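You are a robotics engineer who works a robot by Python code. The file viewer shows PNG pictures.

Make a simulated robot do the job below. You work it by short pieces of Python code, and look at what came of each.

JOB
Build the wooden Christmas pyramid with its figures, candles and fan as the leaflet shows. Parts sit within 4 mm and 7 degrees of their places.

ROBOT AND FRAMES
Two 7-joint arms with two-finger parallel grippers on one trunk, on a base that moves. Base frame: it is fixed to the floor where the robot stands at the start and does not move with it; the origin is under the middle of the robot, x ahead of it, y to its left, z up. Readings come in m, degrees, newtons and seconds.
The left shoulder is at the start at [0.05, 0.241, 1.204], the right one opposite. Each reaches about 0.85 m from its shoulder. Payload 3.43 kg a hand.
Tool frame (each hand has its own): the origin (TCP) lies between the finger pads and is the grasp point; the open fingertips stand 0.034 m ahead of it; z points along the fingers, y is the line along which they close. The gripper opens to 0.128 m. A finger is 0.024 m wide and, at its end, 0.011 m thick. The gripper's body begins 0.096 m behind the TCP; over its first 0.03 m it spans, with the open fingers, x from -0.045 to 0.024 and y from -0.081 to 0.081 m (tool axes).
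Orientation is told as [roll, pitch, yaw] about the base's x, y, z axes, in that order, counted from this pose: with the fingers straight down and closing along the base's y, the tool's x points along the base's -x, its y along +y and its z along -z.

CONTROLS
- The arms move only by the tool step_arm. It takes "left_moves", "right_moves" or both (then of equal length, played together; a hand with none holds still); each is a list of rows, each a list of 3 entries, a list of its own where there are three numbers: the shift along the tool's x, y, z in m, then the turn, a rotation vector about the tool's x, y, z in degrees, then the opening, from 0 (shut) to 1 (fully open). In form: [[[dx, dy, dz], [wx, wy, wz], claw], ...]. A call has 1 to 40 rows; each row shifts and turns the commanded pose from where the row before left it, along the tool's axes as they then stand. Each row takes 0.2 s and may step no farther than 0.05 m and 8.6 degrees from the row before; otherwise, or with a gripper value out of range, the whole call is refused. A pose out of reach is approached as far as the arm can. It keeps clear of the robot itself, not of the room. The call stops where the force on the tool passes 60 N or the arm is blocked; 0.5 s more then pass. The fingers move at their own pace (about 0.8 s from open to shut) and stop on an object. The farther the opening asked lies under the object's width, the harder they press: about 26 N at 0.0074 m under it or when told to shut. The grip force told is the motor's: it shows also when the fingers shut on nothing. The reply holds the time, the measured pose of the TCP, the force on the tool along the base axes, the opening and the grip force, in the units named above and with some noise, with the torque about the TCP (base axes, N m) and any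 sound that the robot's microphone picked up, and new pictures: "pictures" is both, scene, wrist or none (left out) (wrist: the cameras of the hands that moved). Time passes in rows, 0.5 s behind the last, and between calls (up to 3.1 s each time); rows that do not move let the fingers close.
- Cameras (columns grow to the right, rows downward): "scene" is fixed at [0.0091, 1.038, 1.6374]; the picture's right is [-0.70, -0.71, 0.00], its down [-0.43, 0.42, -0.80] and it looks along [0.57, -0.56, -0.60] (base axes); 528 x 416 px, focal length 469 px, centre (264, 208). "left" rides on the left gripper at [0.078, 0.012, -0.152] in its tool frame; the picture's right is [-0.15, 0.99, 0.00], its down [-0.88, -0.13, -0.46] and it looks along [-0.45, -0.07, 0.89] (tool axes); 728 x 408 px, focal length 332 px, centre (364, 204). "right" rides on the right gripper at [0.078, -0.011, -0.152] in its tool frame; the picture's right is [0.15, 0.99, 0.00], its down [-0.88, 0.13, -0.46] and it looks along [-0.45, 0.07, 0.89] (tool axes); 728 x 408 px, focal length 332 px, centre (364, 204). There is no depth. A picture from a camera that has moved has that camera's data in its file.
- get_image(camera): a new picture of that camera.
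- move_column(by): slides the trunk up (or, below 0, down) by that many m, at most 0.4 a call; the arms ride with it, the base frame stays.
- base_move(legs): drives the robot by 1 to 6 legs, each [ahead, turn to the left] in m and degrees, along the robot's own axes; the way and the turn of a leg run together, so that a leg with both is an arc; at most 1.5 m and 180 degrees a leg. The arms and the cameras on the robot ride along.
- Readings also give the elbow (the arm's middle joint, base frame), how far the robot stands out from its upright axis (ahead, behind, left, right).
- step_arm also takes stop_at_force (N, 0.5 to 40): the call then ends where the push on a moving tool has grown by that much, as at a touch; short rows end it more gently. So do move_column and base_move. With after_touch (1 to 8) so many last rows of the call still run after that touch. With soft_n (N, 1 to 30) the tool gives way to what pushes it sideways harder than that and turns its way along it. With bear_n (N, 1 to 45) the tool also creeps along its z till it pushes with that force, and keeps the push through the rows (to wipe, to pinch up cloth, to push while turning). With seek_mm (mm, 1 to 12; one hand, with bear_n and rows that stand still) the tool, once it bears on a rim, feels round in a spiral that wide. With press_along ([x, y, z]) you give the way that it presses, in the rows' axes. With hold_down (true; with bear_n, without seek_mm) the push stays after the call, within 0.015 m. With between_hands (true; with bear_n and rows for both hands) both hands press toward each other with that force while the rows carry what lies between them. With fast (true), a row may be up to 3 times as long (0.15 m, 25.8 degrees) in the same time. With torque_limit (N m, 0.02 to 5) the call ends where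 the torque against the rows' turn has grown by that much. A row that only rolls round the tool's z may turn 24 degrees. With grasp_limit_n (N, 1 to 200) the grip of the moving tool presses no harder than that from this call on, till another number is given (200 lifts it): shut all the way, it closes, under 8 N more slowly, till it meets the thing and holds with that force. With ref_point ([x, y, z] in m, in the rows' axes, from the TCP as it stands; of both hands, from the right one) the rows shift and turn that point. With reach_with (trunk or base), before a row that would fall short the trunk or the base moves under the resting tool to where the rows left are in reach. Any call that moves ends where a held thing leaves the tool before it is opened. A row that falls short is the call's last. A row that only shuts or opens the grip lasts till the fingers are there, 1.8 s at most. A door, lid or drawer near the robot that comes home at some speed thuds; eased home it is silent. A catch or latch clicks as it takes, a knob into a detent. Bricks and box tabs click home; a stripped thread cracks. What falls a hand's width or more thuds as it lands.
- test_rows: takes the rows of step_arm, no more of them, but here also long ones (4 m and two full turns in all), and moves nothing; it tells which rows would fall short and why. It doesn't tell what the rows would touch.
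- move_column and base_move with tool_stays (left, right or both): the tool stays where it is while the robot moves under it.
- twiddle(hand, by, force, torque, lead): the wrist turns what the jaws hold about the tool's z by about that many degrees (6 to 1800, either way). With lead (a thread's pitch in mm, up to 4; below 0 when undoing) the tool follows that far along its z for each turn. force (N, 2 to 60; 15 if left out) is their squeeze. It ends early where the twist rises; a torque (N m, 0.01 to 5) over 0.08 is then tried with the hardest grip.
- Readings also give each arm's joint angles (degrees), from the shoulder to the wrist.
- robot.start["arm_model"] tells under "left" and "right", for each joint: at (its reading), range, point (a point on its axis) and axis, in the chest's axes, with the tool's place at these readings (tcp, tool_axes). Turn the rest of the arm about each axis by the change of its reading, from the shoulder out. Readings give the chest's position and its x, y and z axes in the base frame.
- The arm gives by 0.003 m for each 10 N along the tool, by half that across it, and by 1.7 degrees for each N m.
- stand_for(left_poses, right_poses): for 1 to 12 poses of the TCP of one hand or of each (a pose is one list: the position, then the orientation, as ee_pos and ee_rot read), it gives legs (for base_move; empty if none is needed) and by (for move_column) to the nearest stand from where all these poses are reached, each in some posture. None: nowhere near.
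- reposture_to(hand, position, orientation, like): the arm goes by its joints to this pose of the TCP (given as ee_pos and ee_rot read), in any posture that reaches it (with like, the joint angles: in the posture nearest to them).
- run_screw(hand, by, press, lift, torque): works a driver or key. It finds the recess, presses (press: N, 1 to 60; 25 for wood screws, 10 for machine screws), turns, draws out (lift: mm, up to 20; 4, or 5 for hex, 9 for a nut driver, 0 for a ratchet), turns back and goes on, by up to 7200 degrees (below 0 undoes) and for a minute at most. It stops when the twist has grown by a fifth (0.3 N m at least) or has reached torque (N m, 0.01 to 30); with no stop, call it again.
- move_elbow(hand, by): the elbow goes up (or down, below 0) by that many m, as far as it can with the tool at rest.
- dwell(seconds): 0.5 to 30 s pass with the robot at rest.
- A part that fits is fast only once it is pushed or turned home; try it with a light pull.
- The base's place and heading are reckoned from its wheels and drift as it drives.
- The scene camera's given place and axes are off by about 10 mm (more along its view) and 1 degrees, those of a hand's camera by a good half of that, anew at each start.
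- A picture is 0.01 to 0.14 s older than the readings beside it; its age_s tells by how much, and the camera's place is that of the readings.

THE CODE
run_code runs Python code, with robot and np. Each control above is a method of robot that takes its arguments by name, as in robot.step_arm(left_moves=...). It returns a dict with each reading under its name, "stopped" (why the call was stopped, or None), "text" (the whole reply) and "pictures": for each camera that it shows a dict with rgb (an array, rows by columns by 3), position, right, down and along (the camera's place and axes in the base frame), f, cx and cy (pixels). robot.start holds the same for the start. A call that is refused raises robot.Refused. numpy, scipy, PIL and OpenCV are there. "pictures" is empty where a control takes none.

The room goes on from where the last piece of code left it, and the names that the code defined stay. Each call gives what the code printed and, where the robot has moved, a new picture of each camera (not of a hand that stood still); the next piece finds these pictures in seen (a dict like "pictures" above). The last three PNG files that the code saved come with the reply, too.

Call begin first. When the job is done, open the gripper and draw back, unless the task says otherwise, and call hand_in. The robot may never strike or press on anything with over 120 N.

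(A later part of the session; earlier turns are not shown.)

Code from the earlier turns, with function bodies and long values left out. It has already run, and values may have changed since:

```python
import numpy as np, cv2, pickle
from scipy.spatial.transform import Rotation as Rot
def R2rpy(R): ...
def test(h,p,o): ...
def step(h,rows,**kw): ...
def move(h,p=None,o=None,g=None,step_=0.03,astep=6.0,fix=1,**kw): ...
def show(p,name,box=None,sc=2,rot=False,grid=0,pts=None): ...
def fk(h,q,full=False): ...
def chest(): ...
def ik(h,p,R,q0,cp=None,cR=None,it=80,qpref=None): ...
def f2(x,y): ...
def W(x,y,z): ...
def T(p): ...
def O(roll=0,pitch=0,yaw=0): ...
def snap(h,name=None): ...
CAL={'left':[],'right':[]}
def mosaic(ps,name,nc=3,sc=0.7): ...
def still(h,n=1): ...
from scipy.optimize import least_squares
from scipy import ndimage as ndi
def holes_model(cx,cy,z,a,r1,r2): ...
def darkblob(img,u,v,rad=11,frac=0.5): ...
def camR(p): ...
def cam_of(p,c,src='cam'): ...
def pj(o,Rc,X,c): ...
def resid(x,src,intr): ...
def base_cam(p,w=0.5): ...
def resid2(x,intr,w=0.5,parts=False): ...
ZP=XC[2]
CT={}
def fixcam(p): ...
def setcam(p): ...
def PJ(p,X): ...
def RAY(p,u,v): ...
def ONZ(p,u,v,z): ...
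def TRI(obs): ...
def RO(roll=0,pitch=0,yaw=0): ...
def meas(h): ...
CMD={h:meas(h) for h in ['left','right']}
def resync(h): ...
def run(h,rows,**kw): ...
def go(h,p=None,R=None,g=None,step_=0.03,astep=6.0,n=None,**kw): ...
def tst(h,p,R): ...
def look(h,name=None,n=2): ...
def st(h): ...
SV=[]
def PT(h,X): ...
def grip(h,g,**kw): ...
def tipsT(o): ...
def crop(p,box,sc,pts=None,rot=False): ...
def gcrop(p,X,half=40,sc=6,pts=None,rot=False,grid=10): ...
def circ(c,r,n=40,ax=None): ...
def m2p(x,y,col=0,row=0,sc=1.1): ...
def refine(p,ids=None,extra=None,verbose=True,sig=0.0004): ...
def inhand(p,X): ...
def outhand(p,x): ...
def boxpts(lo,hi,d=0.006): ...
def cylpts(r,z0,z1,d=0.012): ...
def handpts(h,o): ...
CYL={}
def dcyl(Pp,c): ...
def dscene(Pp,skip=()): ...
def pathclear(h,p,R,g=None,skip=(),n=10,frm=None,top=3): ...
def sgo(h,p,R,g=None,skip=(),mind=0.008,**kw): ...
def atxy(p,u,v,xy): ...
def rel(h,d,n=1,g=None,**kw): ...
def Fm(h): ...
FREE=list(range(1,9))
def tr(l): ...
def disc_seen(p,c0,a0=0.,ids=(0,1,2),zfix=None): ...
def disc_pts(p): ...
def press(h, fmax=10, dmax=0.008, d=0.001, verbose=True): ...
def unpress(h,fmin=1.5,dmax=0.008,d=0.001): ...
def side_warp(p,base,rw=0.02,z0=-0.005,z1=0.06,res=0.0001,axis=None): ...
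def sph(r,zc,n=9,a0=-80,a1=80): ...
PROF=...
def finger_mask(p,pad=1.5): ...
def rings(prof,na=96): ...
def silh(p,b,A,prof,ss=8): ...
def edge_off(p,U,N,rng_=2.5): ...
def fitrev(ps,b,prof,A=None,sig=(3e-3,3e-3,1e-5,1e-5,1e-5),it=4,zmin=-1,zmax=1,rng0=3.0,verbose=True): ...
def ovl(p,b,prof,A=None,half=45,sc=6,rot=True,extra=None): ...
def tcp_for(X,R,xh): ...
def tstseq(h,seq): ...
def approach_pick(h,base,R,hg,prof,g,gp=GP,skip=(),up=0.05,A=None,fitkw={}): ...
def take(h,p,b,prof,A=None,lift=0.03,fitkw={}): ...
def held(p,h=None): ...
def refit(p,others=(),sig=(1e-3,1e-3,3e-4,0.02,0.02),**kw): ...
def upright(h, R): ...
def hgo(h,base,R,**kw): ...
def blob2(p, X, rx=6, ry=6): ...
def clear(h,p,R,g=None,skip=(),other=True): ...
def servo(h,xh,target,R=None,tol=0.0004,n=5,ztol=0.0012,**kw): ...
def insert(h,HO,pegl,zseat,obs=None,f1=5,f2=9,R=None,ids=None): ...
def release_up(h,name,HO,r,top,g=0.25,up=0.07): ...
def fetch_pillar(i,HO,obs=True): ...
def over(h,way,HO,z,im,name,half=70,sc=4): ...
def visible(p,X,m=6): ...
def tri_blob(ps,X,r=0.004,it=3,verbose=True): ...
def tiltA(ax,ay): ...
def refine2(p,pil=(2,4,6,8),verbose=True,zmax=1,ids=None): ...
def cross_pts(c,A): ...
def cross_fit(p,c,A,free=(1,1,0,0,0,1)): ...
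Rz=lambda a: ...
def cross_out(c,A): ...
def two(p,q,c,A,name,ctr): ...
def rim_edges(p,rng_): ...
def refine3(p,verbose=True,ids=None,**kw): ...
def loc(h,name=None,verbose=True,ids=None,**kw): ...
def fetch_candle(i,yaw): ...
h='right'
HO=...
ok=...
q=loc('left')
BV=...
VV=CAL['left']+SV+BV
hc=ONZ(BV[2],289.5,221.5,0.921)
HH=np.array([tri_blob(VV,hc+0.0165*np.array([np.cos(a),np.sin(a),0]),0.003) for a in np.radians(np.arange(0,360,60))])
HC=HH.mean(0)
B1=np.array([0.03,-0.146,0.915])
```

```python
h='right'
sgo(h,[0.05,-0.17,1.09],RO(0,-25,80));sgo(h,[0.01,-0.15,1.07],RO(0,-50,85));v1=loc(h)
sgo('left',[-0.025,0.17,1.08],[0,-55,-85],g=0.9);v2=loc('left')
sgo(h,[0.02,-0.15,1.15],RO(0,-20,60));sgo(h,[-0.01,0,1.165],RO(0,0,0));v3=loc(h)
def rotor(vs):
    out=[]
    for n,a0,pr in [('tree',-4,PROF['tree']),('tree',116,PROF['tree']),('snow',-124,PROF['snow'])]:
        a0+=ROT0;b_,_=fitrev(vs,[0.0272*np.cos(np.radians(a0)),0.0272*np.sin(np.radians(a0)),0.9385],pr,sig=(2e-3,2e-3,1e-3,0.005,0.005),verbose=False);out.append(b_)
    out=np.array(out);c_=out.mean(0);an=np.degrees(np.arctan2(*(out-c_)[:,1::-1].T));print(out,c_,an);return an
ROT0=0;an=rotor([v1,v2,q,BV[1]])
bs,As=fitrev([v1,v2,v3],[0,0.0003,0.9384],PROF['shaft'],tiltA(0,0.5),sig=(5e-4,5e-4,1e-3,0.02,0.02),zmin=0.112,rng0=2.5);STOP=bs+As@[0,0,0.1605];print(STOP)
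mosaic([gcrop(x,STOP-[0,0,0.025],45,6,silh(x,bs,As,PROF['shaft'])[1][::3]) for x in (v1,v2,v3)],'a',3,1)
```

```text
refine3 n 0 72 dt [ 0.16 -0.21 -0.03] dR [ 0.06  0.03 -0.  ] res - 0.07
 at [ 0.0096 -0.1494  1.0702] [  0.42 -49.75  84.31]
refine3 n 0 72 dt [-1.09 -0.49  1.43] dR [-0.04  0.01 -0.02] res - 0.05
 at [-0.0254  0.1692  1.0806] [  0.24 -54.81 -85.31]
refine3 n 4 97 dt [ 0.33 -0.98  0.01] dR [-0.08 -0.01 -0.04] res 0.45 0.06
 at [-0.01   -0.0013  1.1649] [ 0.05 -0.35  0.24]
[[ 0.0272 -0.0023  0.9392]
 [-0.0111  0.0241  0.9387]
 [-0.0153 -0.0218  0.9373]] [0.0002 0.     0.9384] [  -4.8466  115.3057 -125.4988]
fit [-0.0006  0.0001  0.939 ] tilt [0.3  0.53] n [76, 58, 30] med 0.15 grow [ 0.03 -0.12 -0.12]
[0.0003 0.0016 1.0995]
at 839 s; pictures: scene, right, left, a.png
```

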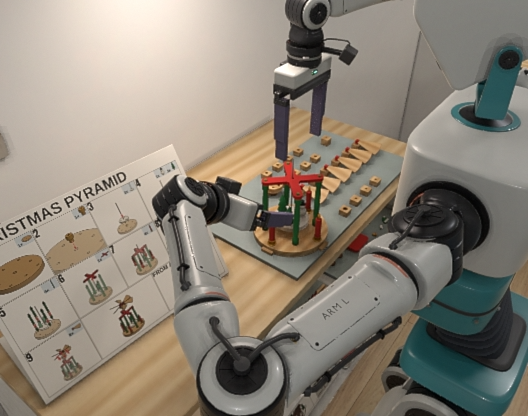

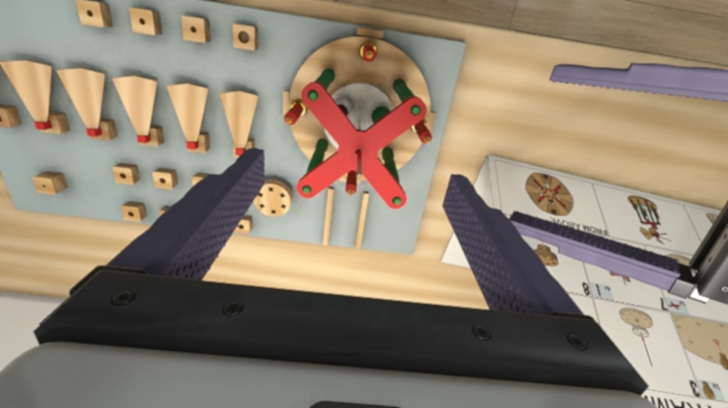

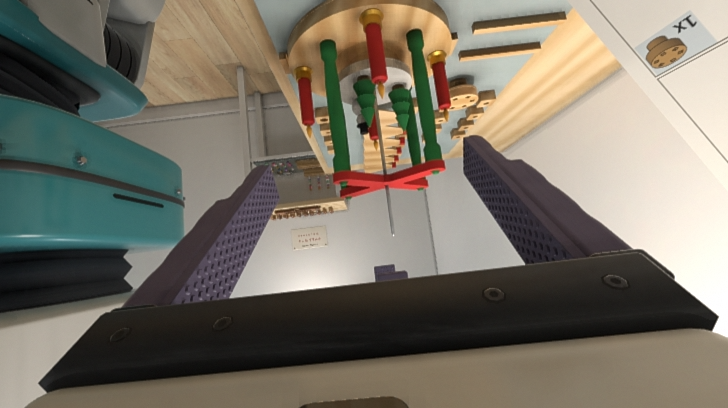

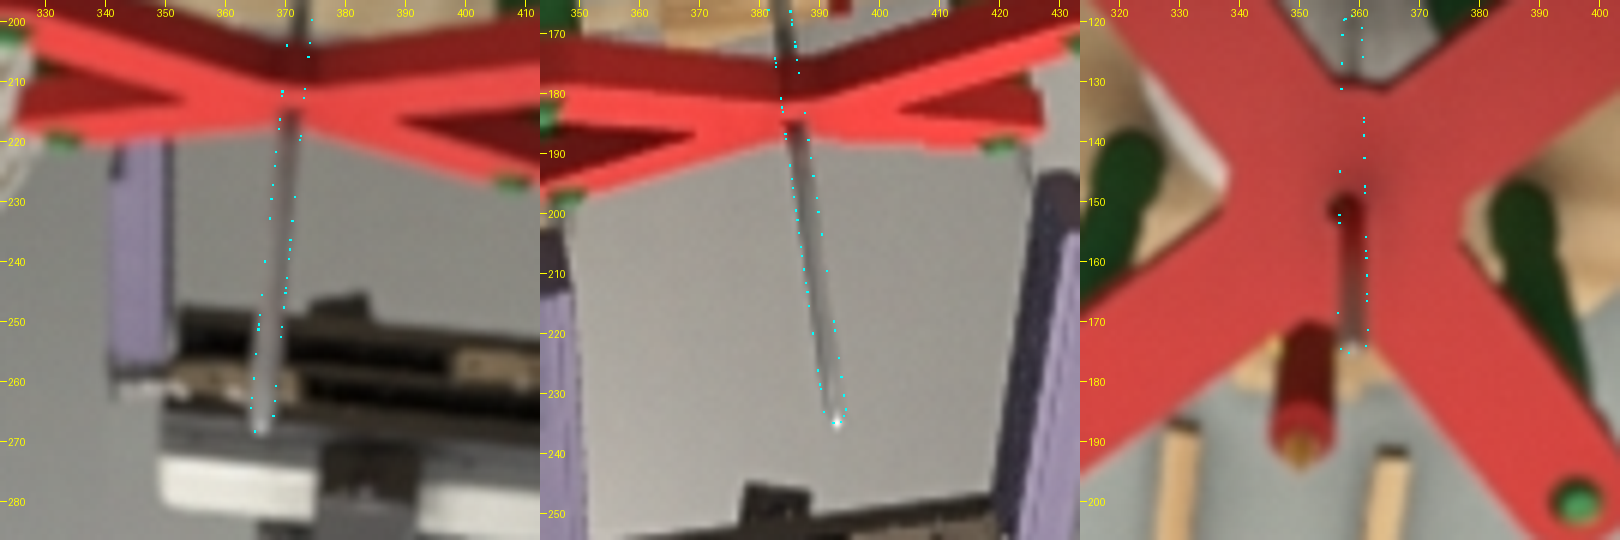

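```python
def hub_pts(c,A): return np.array([c+A@[0.01705*np.cos(a),0.01705*np.sin(a),0] for a in np.radians(np.arange(0,360,60))])
PROF['hub']=np.array([(13.5,-32),(13.5,-15),(25,-15),(25,0)])*1e-3
def sq(c,A,k,s=0.0028):
    B=A@Rz(60*k);return np.array([c+B@[0.01705+a*s,b_*s,0] for a,b_ in [(1,1),(-1,1),(-1,-1),(1,-1)]])
def hub_obs(p,c,A,ks):
    obs=[]
    for k in ks:
        X=hub_pts(c,A)[k]
        if not visible(p,X,3): continue
        Q=PJ(p,sq(c,A,k));ar=cv2.contourArea(Q.astype(np.float32))
        if ar<9: continue
        b=darkblob(p['rgb'],*PJ(p,X),rad=int(np.ptp(Q,axis=0).max()/2+3.5))
        if b is None or not(0.7<b[2]/ar<1.45) or np.hypot(*(np.array(b[:2])-PJ(p,X)))>6: continue
        obs.append((p,k,np.array(b[:2])))
    return obs
def hub_fit(ps,c,A,ks=range(6),sig=(3e-3,3e-3,3e-4,0.003,0.003,0.1),rim=True,verbose=True):
    sig=np.array(sig);x=np.zeros(6);c=np.array(c,float)
    def ap(x): return c+x[:3],Rot.from_rotvec(x[3:]).as_matrix()@A
    for it in range(3):
        c1,A1=ap(x);obs=sum([hub_obs(p,c1,A1,ks) for p in ps],[]);D=[]
        if rim:
            for p in ps:
                L,U,N=silh(p,c1,A1,PROF['hub']);off,ok=edge_off(p,U,N,2.5 if it<2 else 1.2)
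                ui=np.round(U-N*2.5).astype(int).clip([0,0],[727,407]);cc=p['rgb'][ui[:,1],ui[:,0]].astype(float)+1;ok&=(cc[:,0]>cc[:,1]*1.1)&(cc[:,0]<cc[:,1]*1.65)&(cc[:,1]>cc[:,2]*1.12)
                D.append((p,L[ok],U[ok]+off[ok,None]*N[ok],N[ok]))
        def res(x):
            c2,A2=ap(x);Y=hub_pts(c2,A2)
            return np.concatenate([(PJ(p,Y[k])-u)/0.15 for p,k,u in obs]+[((PJ(p,c2+L@A2.T)-U)*N).sum(1)/0.8 for p,L,U,N in D]+[x/sig])
        f=least_squares(res,x,x_scale=np.minimum(sig,[1e-3]*3+[0.02]*3),loss='soft_l1',f_scale=0.8);x=f.x
    c2,A2=ap(x)
    if verbose: print('hub',c2,'tilt',np.degrees(A2[:2,2]).round(2),'yaw',np.degrees(np.arctan2(A2[1,0],A2[0,0])).round(2),[(p['hand'][0],k) for p,k,_ in obs],[len(d[1]) for d in D],(np.abs(f.fun[:2*len(obs)]).max()*0.15).round(2) if obs else '')
    return c2,A2
def hub_ovl(p,c,A,half=50,sc=6,rot=True,extra=None):
    U=np.r_[silh(p,c,A,PROF['hub'])[1][::3],PJ(p,np.concatenate([sq(c,A,k) for k in range(6)]))]
    if extra is not None: U=np.r_[U,PJ(p,extra)]
    return gcrop(p,c-A[:,2]*0.008,half,sc,U,rot=rot)
HC=np.array([0.128,-0.1028,0.922]);HA=Rz(6.7);R=RO(0,0,-18.3);GPH=np.array([0,0,0.0215])
CYL['hub']=(HC[0],HC[1],0.025,0.89,0.922)
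sgo(h,[HC[0],HC[1],1.15],R,g=0.52);sgo(h,[HC[0],HC[1],0.985],R,step_=0.02);p=loc(h);c,A=hub_fit([p],HC,HA)
sgo(h,tcp_for(c,R,GPH)+[0,0,0.003],R,step_=0.008,mind=0.004)
for i in range(3):
    p=loc(h);c,A=hub_fit([p],c,A);e=c-outhand(p,GPH);print(e*1e3)
    if abs((e@p['RT'])[1])<0.0006 and np.linalg.norm(e)<0.0014: break
    if i<2: rel(h,e*0.7)
mosaic([hub_ovl(p,c,A,70,6)],'a',1,1)
```

```text
refine3 n 0 41 dt [ 0.7  -1.43 -0.47] dR [-0.02 -0.01  0.  ] res - 0.06
 at [ 0.1269 -0.1023  0.9846] [ -0.28   0.16 -18.39]
hub [ 0.1277 -0.1032  0.9221] tilt [0.04 0.02] yaw 6.69 [('r', 0), ('r', 1), ('r', 2), ('r', 3), ('r', 4), ('r', 5)] [84] 0.3
refine3 n 0 34 dt [ 0.13 -1.14 -1.28] dR [-0.02 -0.01  0.01] res - 0.09
 at [ 0.1274 -0.103   0.9461] [  0.41   0.2  -18.42]
hub [ 0.1276 -0.1033  0.9222] tilt [ 0.1  -0.01] yaw 6.72 [('r', 0), ('r', 1), ('r', 2), ('r', 3), ('r', 4), ('r', 5)] [94] 0.42
[ 0.3078 -0.4208 -2.4731]
refine3 n 0 34 dt [ 0.13 -1.14 -1.02] dR [-0.02 -0.01  0.01] res - 0.06
 at [ 0.128  -0.1039  0.9448] [  0.39   0.24 -18.44]
hub [ 0.1276 -0.1033  0.9223] tilt [ 0.17 -0.01] yaw 6.62 [('r', 0), ('r', 1), ('r', 2), ('r', 3), ('r', 4), ('r', 5)] [89] 0.41
[-0.3491  0.4058 -1.0436]
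at 846 s; pictures: scene, right, a.png
```

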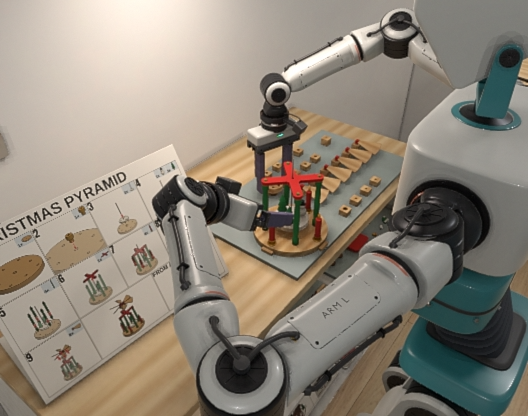

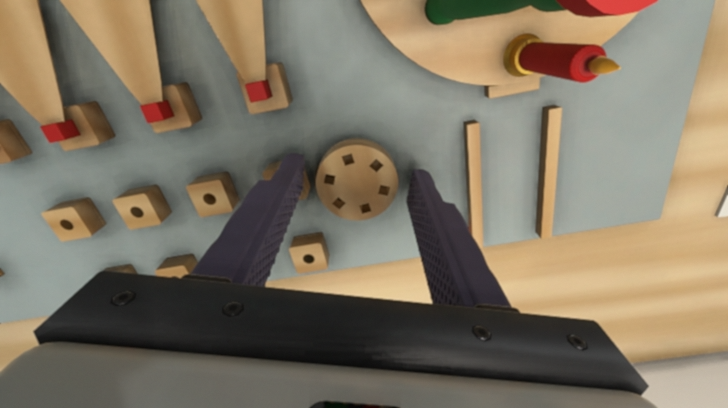

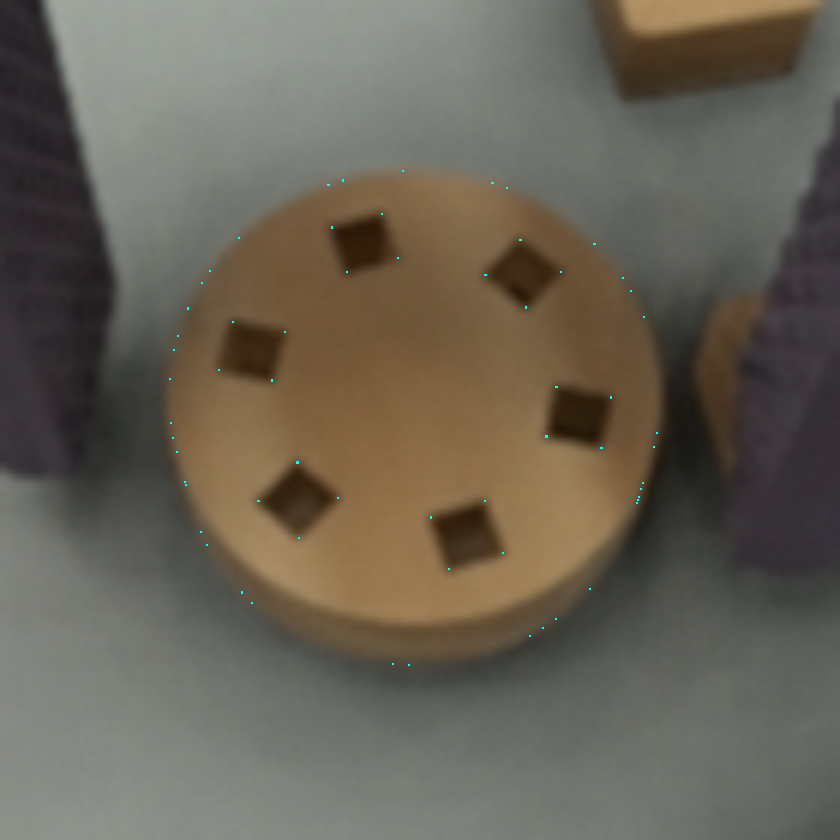

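```python
PROF['hub']=np.array([(13.5,-32),(13.5,-15),(25.3,-15),(25.3,0)])*1e-3
grip(h,0.43);grip(h,0.0);st(h);rel(h,[0,0,0.004],3);st(h);rel(h,[0,0,0.03],4);del CYL['hub']
p2=loc(h);c,A=hub_fit([p2],outhand(p2,inhand(p,c)),p2['RT']@p['RT'].T@A,sig=(2e-3,2e-3,2e-3,0.01,0.01,0.05))
HHc=inhand(p2,c);HHA=p2['RT'].T@A;print(HHc)
sgo(h,[0.125,-0.10,1.19],R,step_=0.025)
RH=Rz(25.0)@HHA.T;print(R2rpy(RH))
sgo(h,np.array([STOP[0],STOP[1],1.152])-RH@HHc,RH,step_=0.02)
p=loc(h);q=loc('left');c,A=outhand(p,HHc),p['RT']@HHA;print(c)
sh=np.array([bs+As@[0,0,z] for z in np.arange(0.1105,0.1606,0.01)])
mosaic([hub_ovl(p,c,A,70,6,extra=sh),hub_ovl(q,c,A,70,6,extra=sh)],'a',2,1)
```

```text
right T [ 0.1289 -0.1026  0.9453] rpy [  0.4   0.2 -18.5] F [ 0.3 -0.2  0.3] M [ 0.    0.03 -0.02] open 0.0483 gf 26.1
right T [ 0.128  -0.1033  0.9477] rpy [  0.3   0.3 -18.4] F [-0.3 -0.3 -0.1] M [ 0.01  0.02 -0.01] open 0.0483 gf 25.9
refine3 n 0 38 dt [ 0.47 -0.63 -0.49] dR [-0.02 -0.01  0.  ] res - 0.08
 at [ 0.1289 -0.1037  0.9782] [  0.35   0.25 -18.42]
hub [ 0.1295 -0.1035  0.9534] tilt [0.04 0.33] yaw 6.78 [('r', 0), ('r', 2), ('r', 3), ('r', 4), ('r', 5)] [72] 0.95
[-0.0005  0.0003  0.0248]
[ 0.6687  0.3197 -0.2   ]
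refine3 n 3 99 dt [ 0.5  -0.08  0.37] dR [-0.02 -0.02 -0.06] res 0.43 0.05
 at [-0.0005  0.0024  1.1782] [0.57 0.31 0.02]
refine3 n 0 72 dt [-1.04 -0.57  1.35] dR [-0.02  0.01 -0.02] res - 0.06
 at [-0.0254  0.1689  1.0804] [  0.25 -54.79 -85.32]
[-0.0001  0.0029  1.1534]
at 856 s; pictures: scene, right, a.png
```

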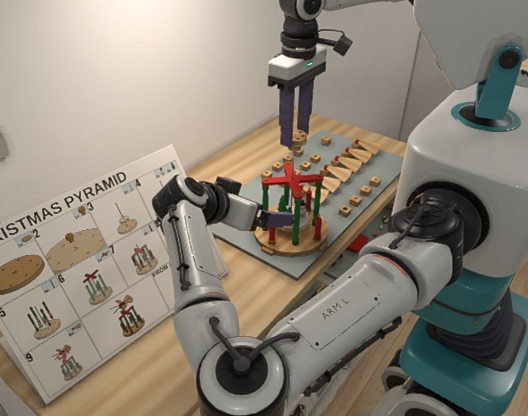

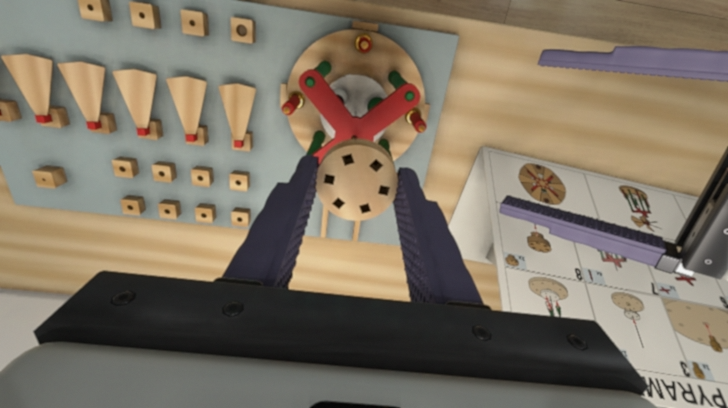

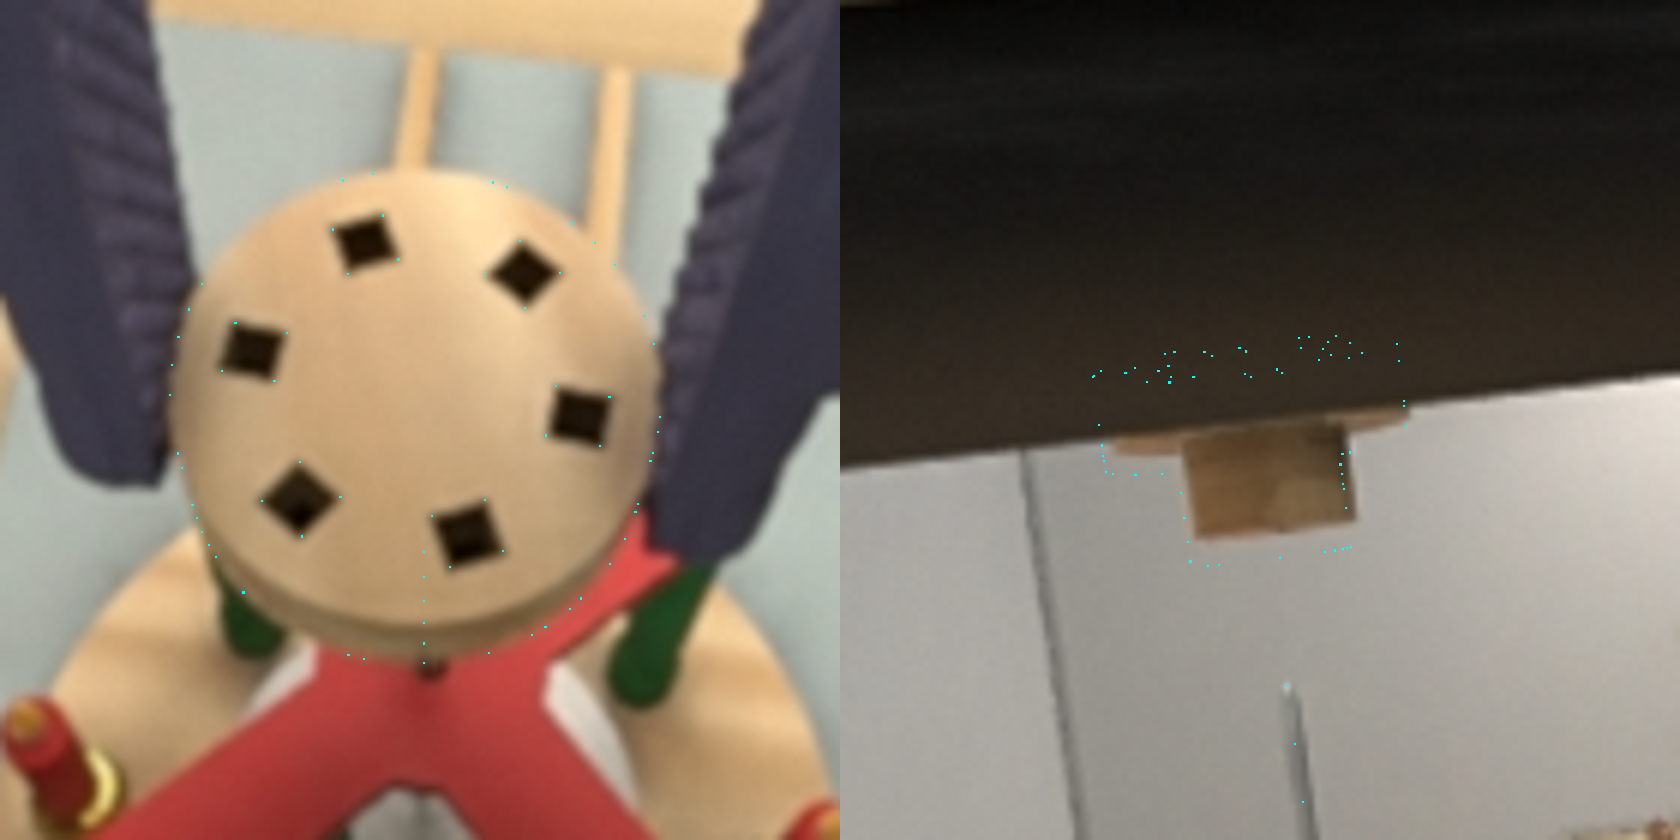

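```python
t_=CT['right']['t'];HHc=t_+(HHc-t_)*(0.0220-t_[2])/(HHc[2]-t_[2]);print(HHc)
p=servo(h,HHc,[STOP[0],STOP[1],STOP[2]+0.032+0.002],RH,verbose=False);q=loc('left');c,A=outhand(p,HHc),p['RT']@HHA
mosaic([hub_ovl(p,c,A,70,6,extra=sh),hub_ovl(q,c-[0,0,0],A,42,10,extra=np.r_[sh,[c-A[:,2]*0.032]])],'a',2,1)
```

```text
[0.0007 0.0002 0.022 ]
 at [-0.0003  0.0022  1.1782] [0.56 0.3  0.01]
  err mm [  1.4   -1.03 -22.74]
 at [-0.      0.0013  1.1542] [0.56 0.31 0.01]
  err mm [ 1.12 -0.07  1.29]
 at [0.001  0.0018 1.1553] [0.57 0.32 0.03]
  err mm [ 0.08 -0.62  0.18]
 at [0.0002 0.0013 1.1566] [0.54 0.32 0.  ]
  err mm [ 0.96 -0.08 -1.11]
 at [0.0007 0.0018 1.1554] [0.57 0.26 0.01]
  err mm [ 0.39 -0.58  0.11]
refine3 n 0 72 dt [-1.12 -0.51  1.36] dR [-0.04 -0.   -0.02] res - 0.06
 at [-0.0255  0.169   1.0805] [  0.27 -54.81 -85.33]
at 862 s; pictures: scene, right, a.png
```

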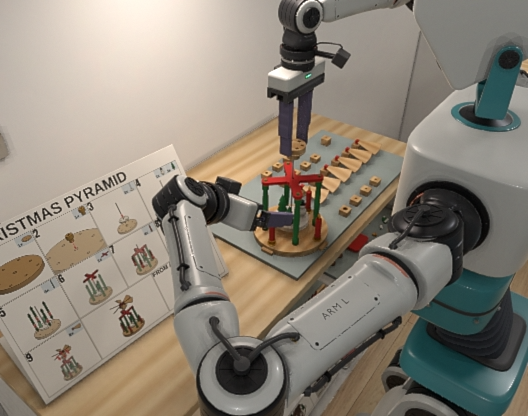

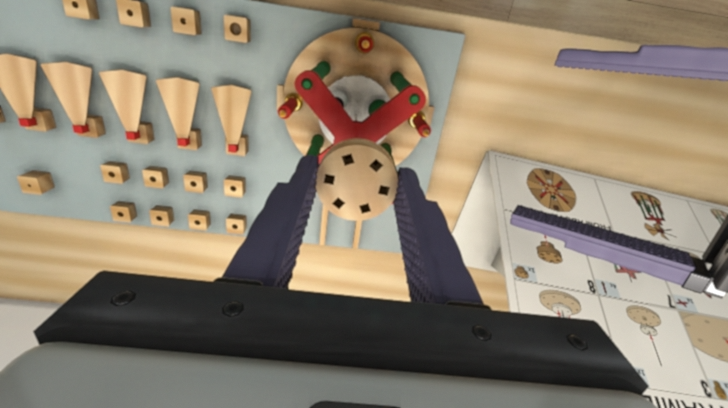

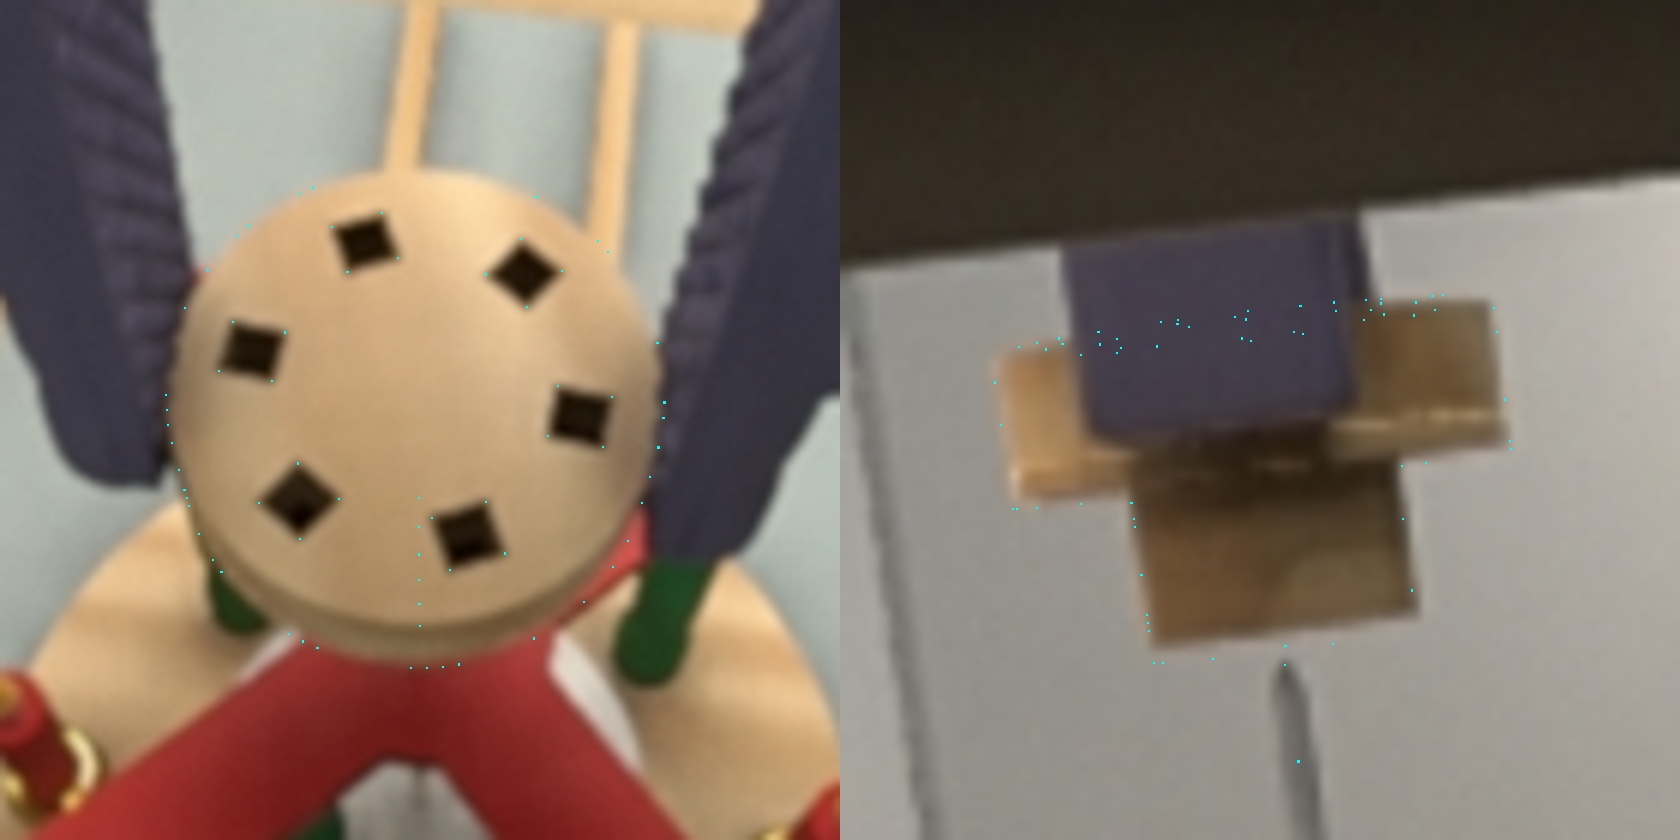

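```python
PROF['hub']=np.array([(13.5,-30.5),(13.5,-14),(25.1,-14),(25.1,0)])*1e-3
rel(h,[0.0003,-0.0004,-0.001]);p=loc(h);print(outhand(p,HHc))
r=rel(h,[0,0,-0.03],30,stop_at_force=3);st(h);p=loc(h);q=loc('left');c,A=outhand(p,HHc),p['RT']@HHA;print(c,Fm(h))
mosaic([hub_ovl(p,c,A,70,6,extra=sh),hub_ovl(q,c-[0,0,0],A,42,10,extra=sh)],'b',2,1)
```

```text
refine3 n 2 91 dt [ 0.12 -0.45  0.13] dR [-0.02 -0.01 -0.03] res 0.37 0.06
 at [0.0018 0.0004 1.1536] [0.58 0.29 0.02]
[0.001  0.0008 1.1316]
STOPPED: stopped in row 20 (right hand): the force on the tool changed by as much as was asked; the commanded pose now lies on the row's line, as far along as the tool got
right T [0.0017 0.001  1.1367] rpy [0.6 0.3 0. ] F [0.1 0.4 0. ] M [-0.01  0.    0.01] open 0.0483 gf 26.1
refine3 n 2 87 dt [ 0.37  0.21 -0.51] dR [ 0.01 -0.02 -0.03] res 0.48 0.07
 at [0.0014 0.0005 1.1366] [0.61 0.29 0.03]
refine3 n 0 73 dt [-1.05 -0.55  1.37] dR [-0.03  0.01 -0.02] res - 0.05
 at [-0.0255  0.1689  1.0805] [  0.26 -54.8  -85.32]
[0.0005 0.0009 1.1146] [ 0.1389 -0.4251 -0.1   ]
at 869 s; pictures: scene, right, b.png
```

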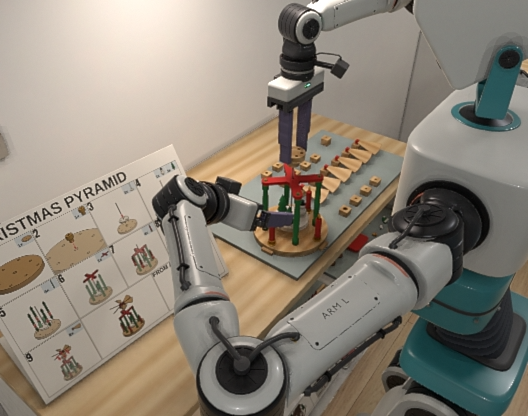

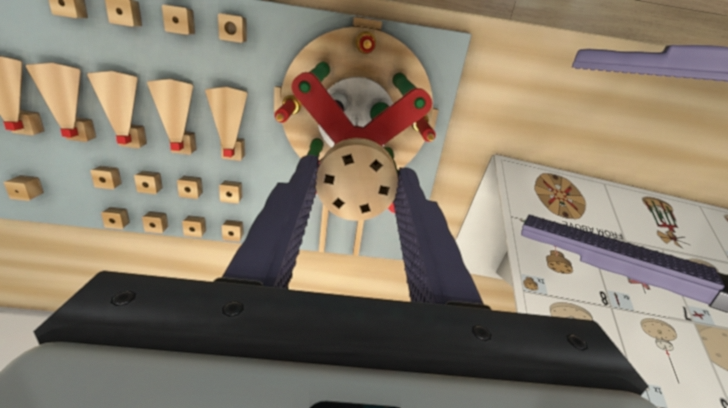

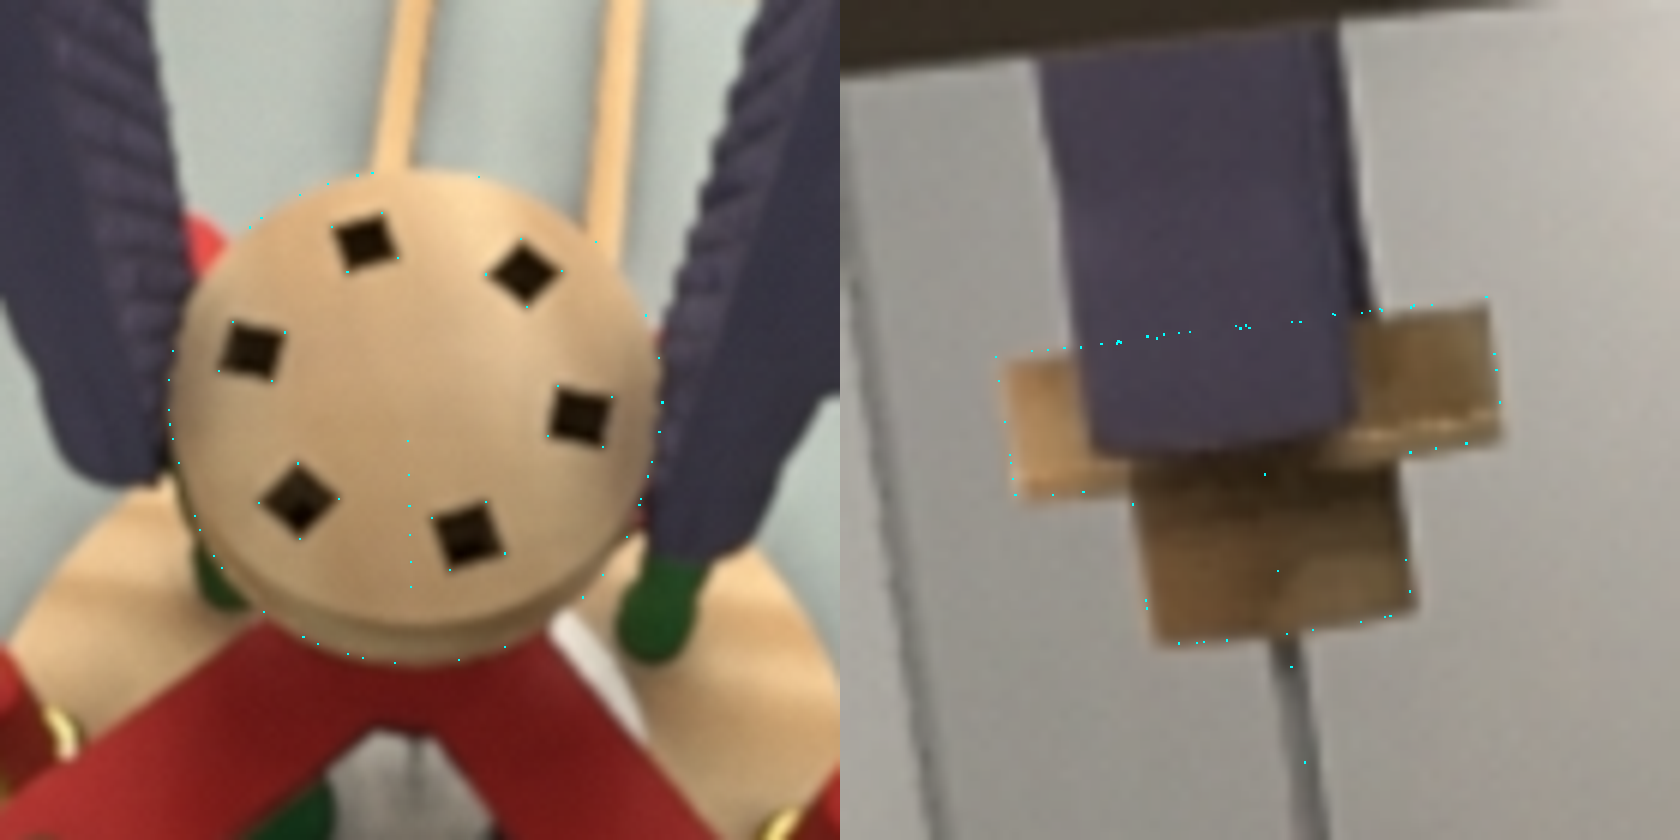

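```python
press(h,10,0.007);p=loc(h);print(outhand(p,HHc))
step(h,[[(CMD[h][1].T@[0,0,0.001]).tolist(),[0,0,0],0.0]]*2);print(Fm(h))
step(h,[[[0,0,0],[0,0,-1.0],0.0]]*5);st(h)
unpress(h);p=loc(h);c,A=outhand(p,HHc),p['RT']@HHA;print(c)
grip(h,0.42);grip(h,0.52);p=loc(h);q=loc('left');c,A=hub_fit([p,q],c,A,sig=(2e-3,2e-3,1e-3,0.03,0.03,0.1))
ROT0=3;an=rotor([q])
mosaic([hub_ovl(p,c,A,70,6),hub_ovl(q,c,A,42,10)],'a',2,1)
```

```text
1 [-0.6  0.4  2.4] [0.0016 0.001  1.1367]
   2 [0.  0.2 3.3] [0.0015 0.0012 1.1366]
   3 [-0.2  0.   6.9] [0.0013 0.0013 1.1366]
   4 [-0.3  0.1  7.9] [0.0006 0.0012 1.1363]
   5 [-0.7  0.6  7.6] [0.0006 0.0012 1.1363]
   6 [-0.5 -0.1 10.1] [0.0006 0.0017 1.1363]
refine3 n 2 89 dt [-0.11 -0.3  -0.09] dR [-0.01 -0.   -0.02] res 0.33 0.06
 at [0.0009 0.0019 1.1359] [ 0.76  0.07 -0.05]
[0.0002 0.0023 1.1139]
[-0.3115 -0.0547  7.7   ]
right T [0.0004 0.0008 1.1363] rpy [0.6 0.2 4.5] F [-0.4  0.2  8.9] M [-0.02  0.   -0.01] open 0.0483 gf 25.8
  unpressed [ 0.4 -1.3 -0.7]
refine3 n 1 86 dt [-0.74 -0.42 -0.13] dR [-0.01  0.01 -0.01] res 0.39 0.05
 at [0.0009 0.0004 1.1362] [0.51 0.28 4.71]
[0.0001 0.0006 1.1142]
refine3 n 1 87 dt [-0.76 -0.41 -0.24] dR [-0.02  0.02 -0.01] res 0.37 0.06
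 at [0.0009 0.0004 1.1361] [0.51 0.28 4.71]
refine3 n 0 72 dt [-2.01 -0.56  1.12] dR [-0.03  0.03 -0.02] res - 0.05
 at [-0.0256  0.1688  1.0803] [  0.28 -54.8  -85.3 ]
hub [0.0002 0.0015 1.114 ] tilt [-0.05  0.64] yaw 29.69 [('r', 0), ('r', 1), ('r', 2), ('r', 3), ('r', 4), ('r', 5)] [97, 91] 0.14
[[ 0.0271 -0.0021  0.9384]
 [-0.0119  0.0239  0.9386]
 [-0.0147 -0.019   0.9384]] [0.0002 0.0009 0.9385] [  -6.3718  117.7808 -126.6814]
at 885 s; pictures: scene, right, a.png
```

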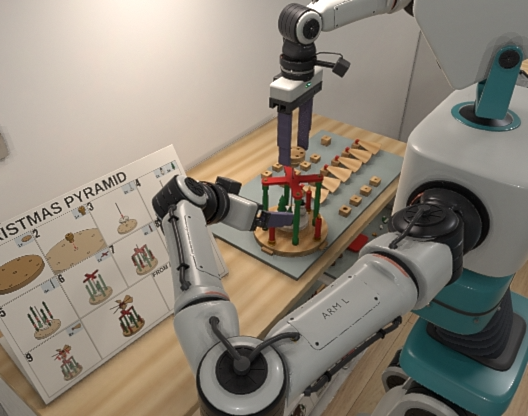

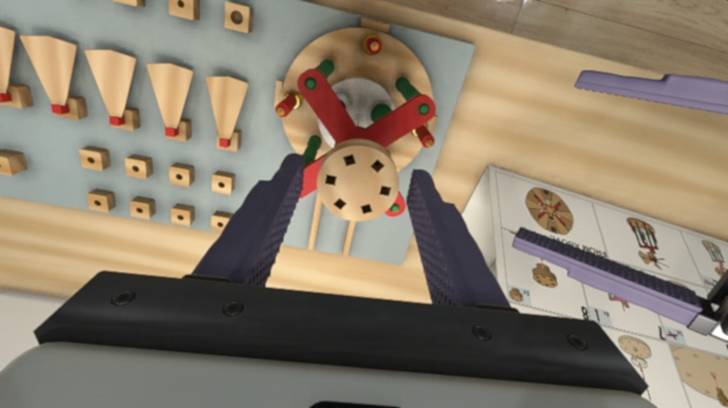

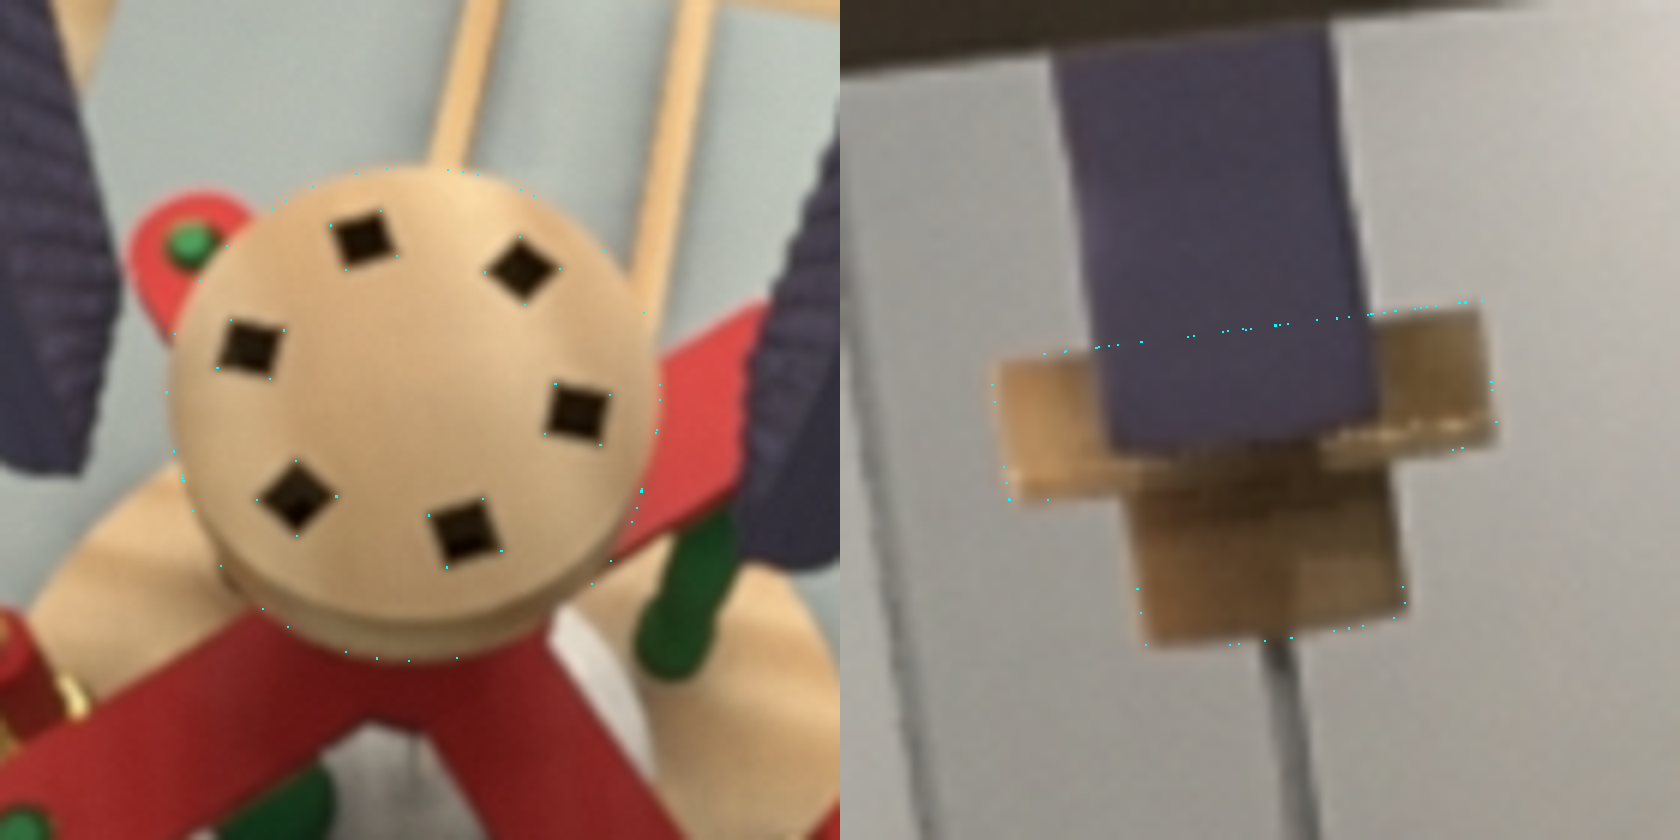

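```python
HUBc,HUBA=c.copy(),A.copy()
rel(h,[0,0,0.045],5);CYL['hubtop']=(0,0.001,0.026,1.083,1.115)
def boxv(lo,hi): return np.array([[x,y,z] for x in (lo[0],hi[0]) for y in (lo[1],hi[1]) for z in (lo[2],hi[2])])
BOXE=[(0,1),(2,3),(4,5),(6,7),(0,2),(1,3),(4,6),(5,7),(0,4),(1,5),(2,6),(3,7)]
def blade_model(pitch=28,zc=0.0047,th=0.0024,w0=0.006,w1=0.0217,x1=0.0696,x2=0.0737,cs=0.005,ch=0.012,pl=0.010,ps=0.0026):
    cp,sp=np.cos(np.radians(pitch)),np.sin(np.radians(pitch));ol=[(0.005,-w0),(x1,-w1),(x2,0),(x1,w1),(0.005,w0)]
    V=np.array([[x,w*cp-n*sp,zc+w*sp+n*cp] for n in (th/2,-th/2) for x,w in ol]);E=[(i+o,(i+1)%5+o) for o in (0,5) for i in range(5)]+[(i,i+5) for i in range(5)]
    return dict(cube=(boxv([-cs,-cs,0],[cs,cs,ch]),BOXE),vane=(V,E),peg=(boxv([-ps,-ps,-pl],[ps,ps,0]),BOXE))
BM=blade_model()
def silh_poly(p,b,A,parts,ss=8):
    UV=[PJ(p,b+V@A.T) for V,E in parts];al=np.concatenate(UV);lo=np.floor(al.min(0))-3;hi=np.ceil(al.max(0))+3
    m=np.zeros(((hi-lo)[::-1]*ss).astype(int),np.uint8)
    for uv in UV: cv2.fillConvexPoly(m,cv2.convexHull(np.round((uv-lo)*ss).astype(np.int32)),1)
    sd=(ndi.distance_transform_edt(m))/ss;L=[];N=[]
    for (V,E),uv in zip(parts,UV):
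        for i,j in E:
            d=uv[j]-uv[i];ln=np.linalg.norm(d)
            if ln<2.5: continue
            n=np.array([d[1],-d[0]])/ln;n*=np.sign(n@((uv[i]+uv[j])/2-uv.mean(0)))
            for t in np.linspace(1.0/ln,1-1.0/ln,max(2,int(ln/1.2))): L.append(V[i]+(V[j]-V[i])*t);N.append(n)
    L=np.array(L);N=np.array(N);U=PJ(p,b+L@A.T);k=ndi.map_coordinates(sd,((U-lo)*ss)[:,::-1].T,order=1)<0.22
    return L[k],U[k],N[k]
def fitpoly(ps,b,A,names=('cube','vane'),sig=(3e-3,3e-3,1e-5,1e-5,1e-5,0.03),it=4,rng0=3.0,verbose=True,sep=True,model=None,mask=None):
    M=BM if model is None else model;b0=np.array(b,float);A0=A.copy();sig=np.array(sig);x=np.zeros(6+len(ps))
    def ap(x): return b0+A0@x[:3],A0@Rot.from_rotvec(x[3:6]).as_matrix()
    for k in range(it):
        b,A=ap(x);D=[]
        for p in ps:
            L,U,N=silh_poly(p,b,A,[M[n] for n in names]);off,ok=edge_off(p,U,N,rng0 if k<2 else 1.5)
            if mask is not None: ok&=mask(p,L,U,N)
            D.append((p,L[ok],U[ok]+off[ok,None]*N[ok],N[ok]))
        def res(x):
            b,A=ap(x)
            return np.r_[np.concatenate([(((PJ(p,b+L@A.T)-U)*N).sum(1)+x[6+j])/0.3*np.where(L[:,0]>0.0052,0.45,1) for j,(p,L,U,N) in enumerate(D)]),x[:6]/sig,x[6:]/0.15]
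        f=least_squares(res,x,loss='cauchy',x_scale=np.r_[np.minimum(sig,[1e-3]*3+[0.02]*3),[0.3]*len(ps)]);x=f.x
    b,A=ap(x);e=res(x)[:-len(x)]*0.3
    if verbose: print('blade',b.round(4),'rpy',Rot.from_matrix(A).as_euler('xyz',degrees=True).round(2),'n',[len(d[1]) for d in D],'med',np.median(np.abs(e)).round(2) if len(e) else '-','grow',x[6:].round(2))
    return b,A
def bovl(p,b,A,names=('cube','vane'),half=60,sc=6,rot=True,ctr=0.03,extra=None):
    U=silh_poly(p,b,A,[BM[n] for n in names])[1][::2]
    if extra is not None: U=np.r_[U,PJ(p,extra)]
    return gcrop(p,b+A@[ctr,0,0.004],half,sc,U,rot=rot)
BL=[np.array([0.0646,-0.146-0.06*i,0.908]) for i in range(6)]
vs=[SV[0],SV[1],SV[2],SV[3],BV[1]]
b,A=fitpoly(vs,BL[0],Rz(180),sig=(2e-3,2e-3,1e-3,0.03,0.03,0.03))
mosaic([bovl(x,b,A,half=(70,55),sc=4) for x in vs+[BV[0]]],'a',3,1)
```

```text
blade [ 0.0642 -0.146   0.9092] rpy [  0.8   -0.71 179.52] n [188, 164, 268, 231, 163] med 0.18 grow [-0.02 -0.08  0.14  0.05 -0.35]
at 887 s; pictures: scene, right, a.png
```

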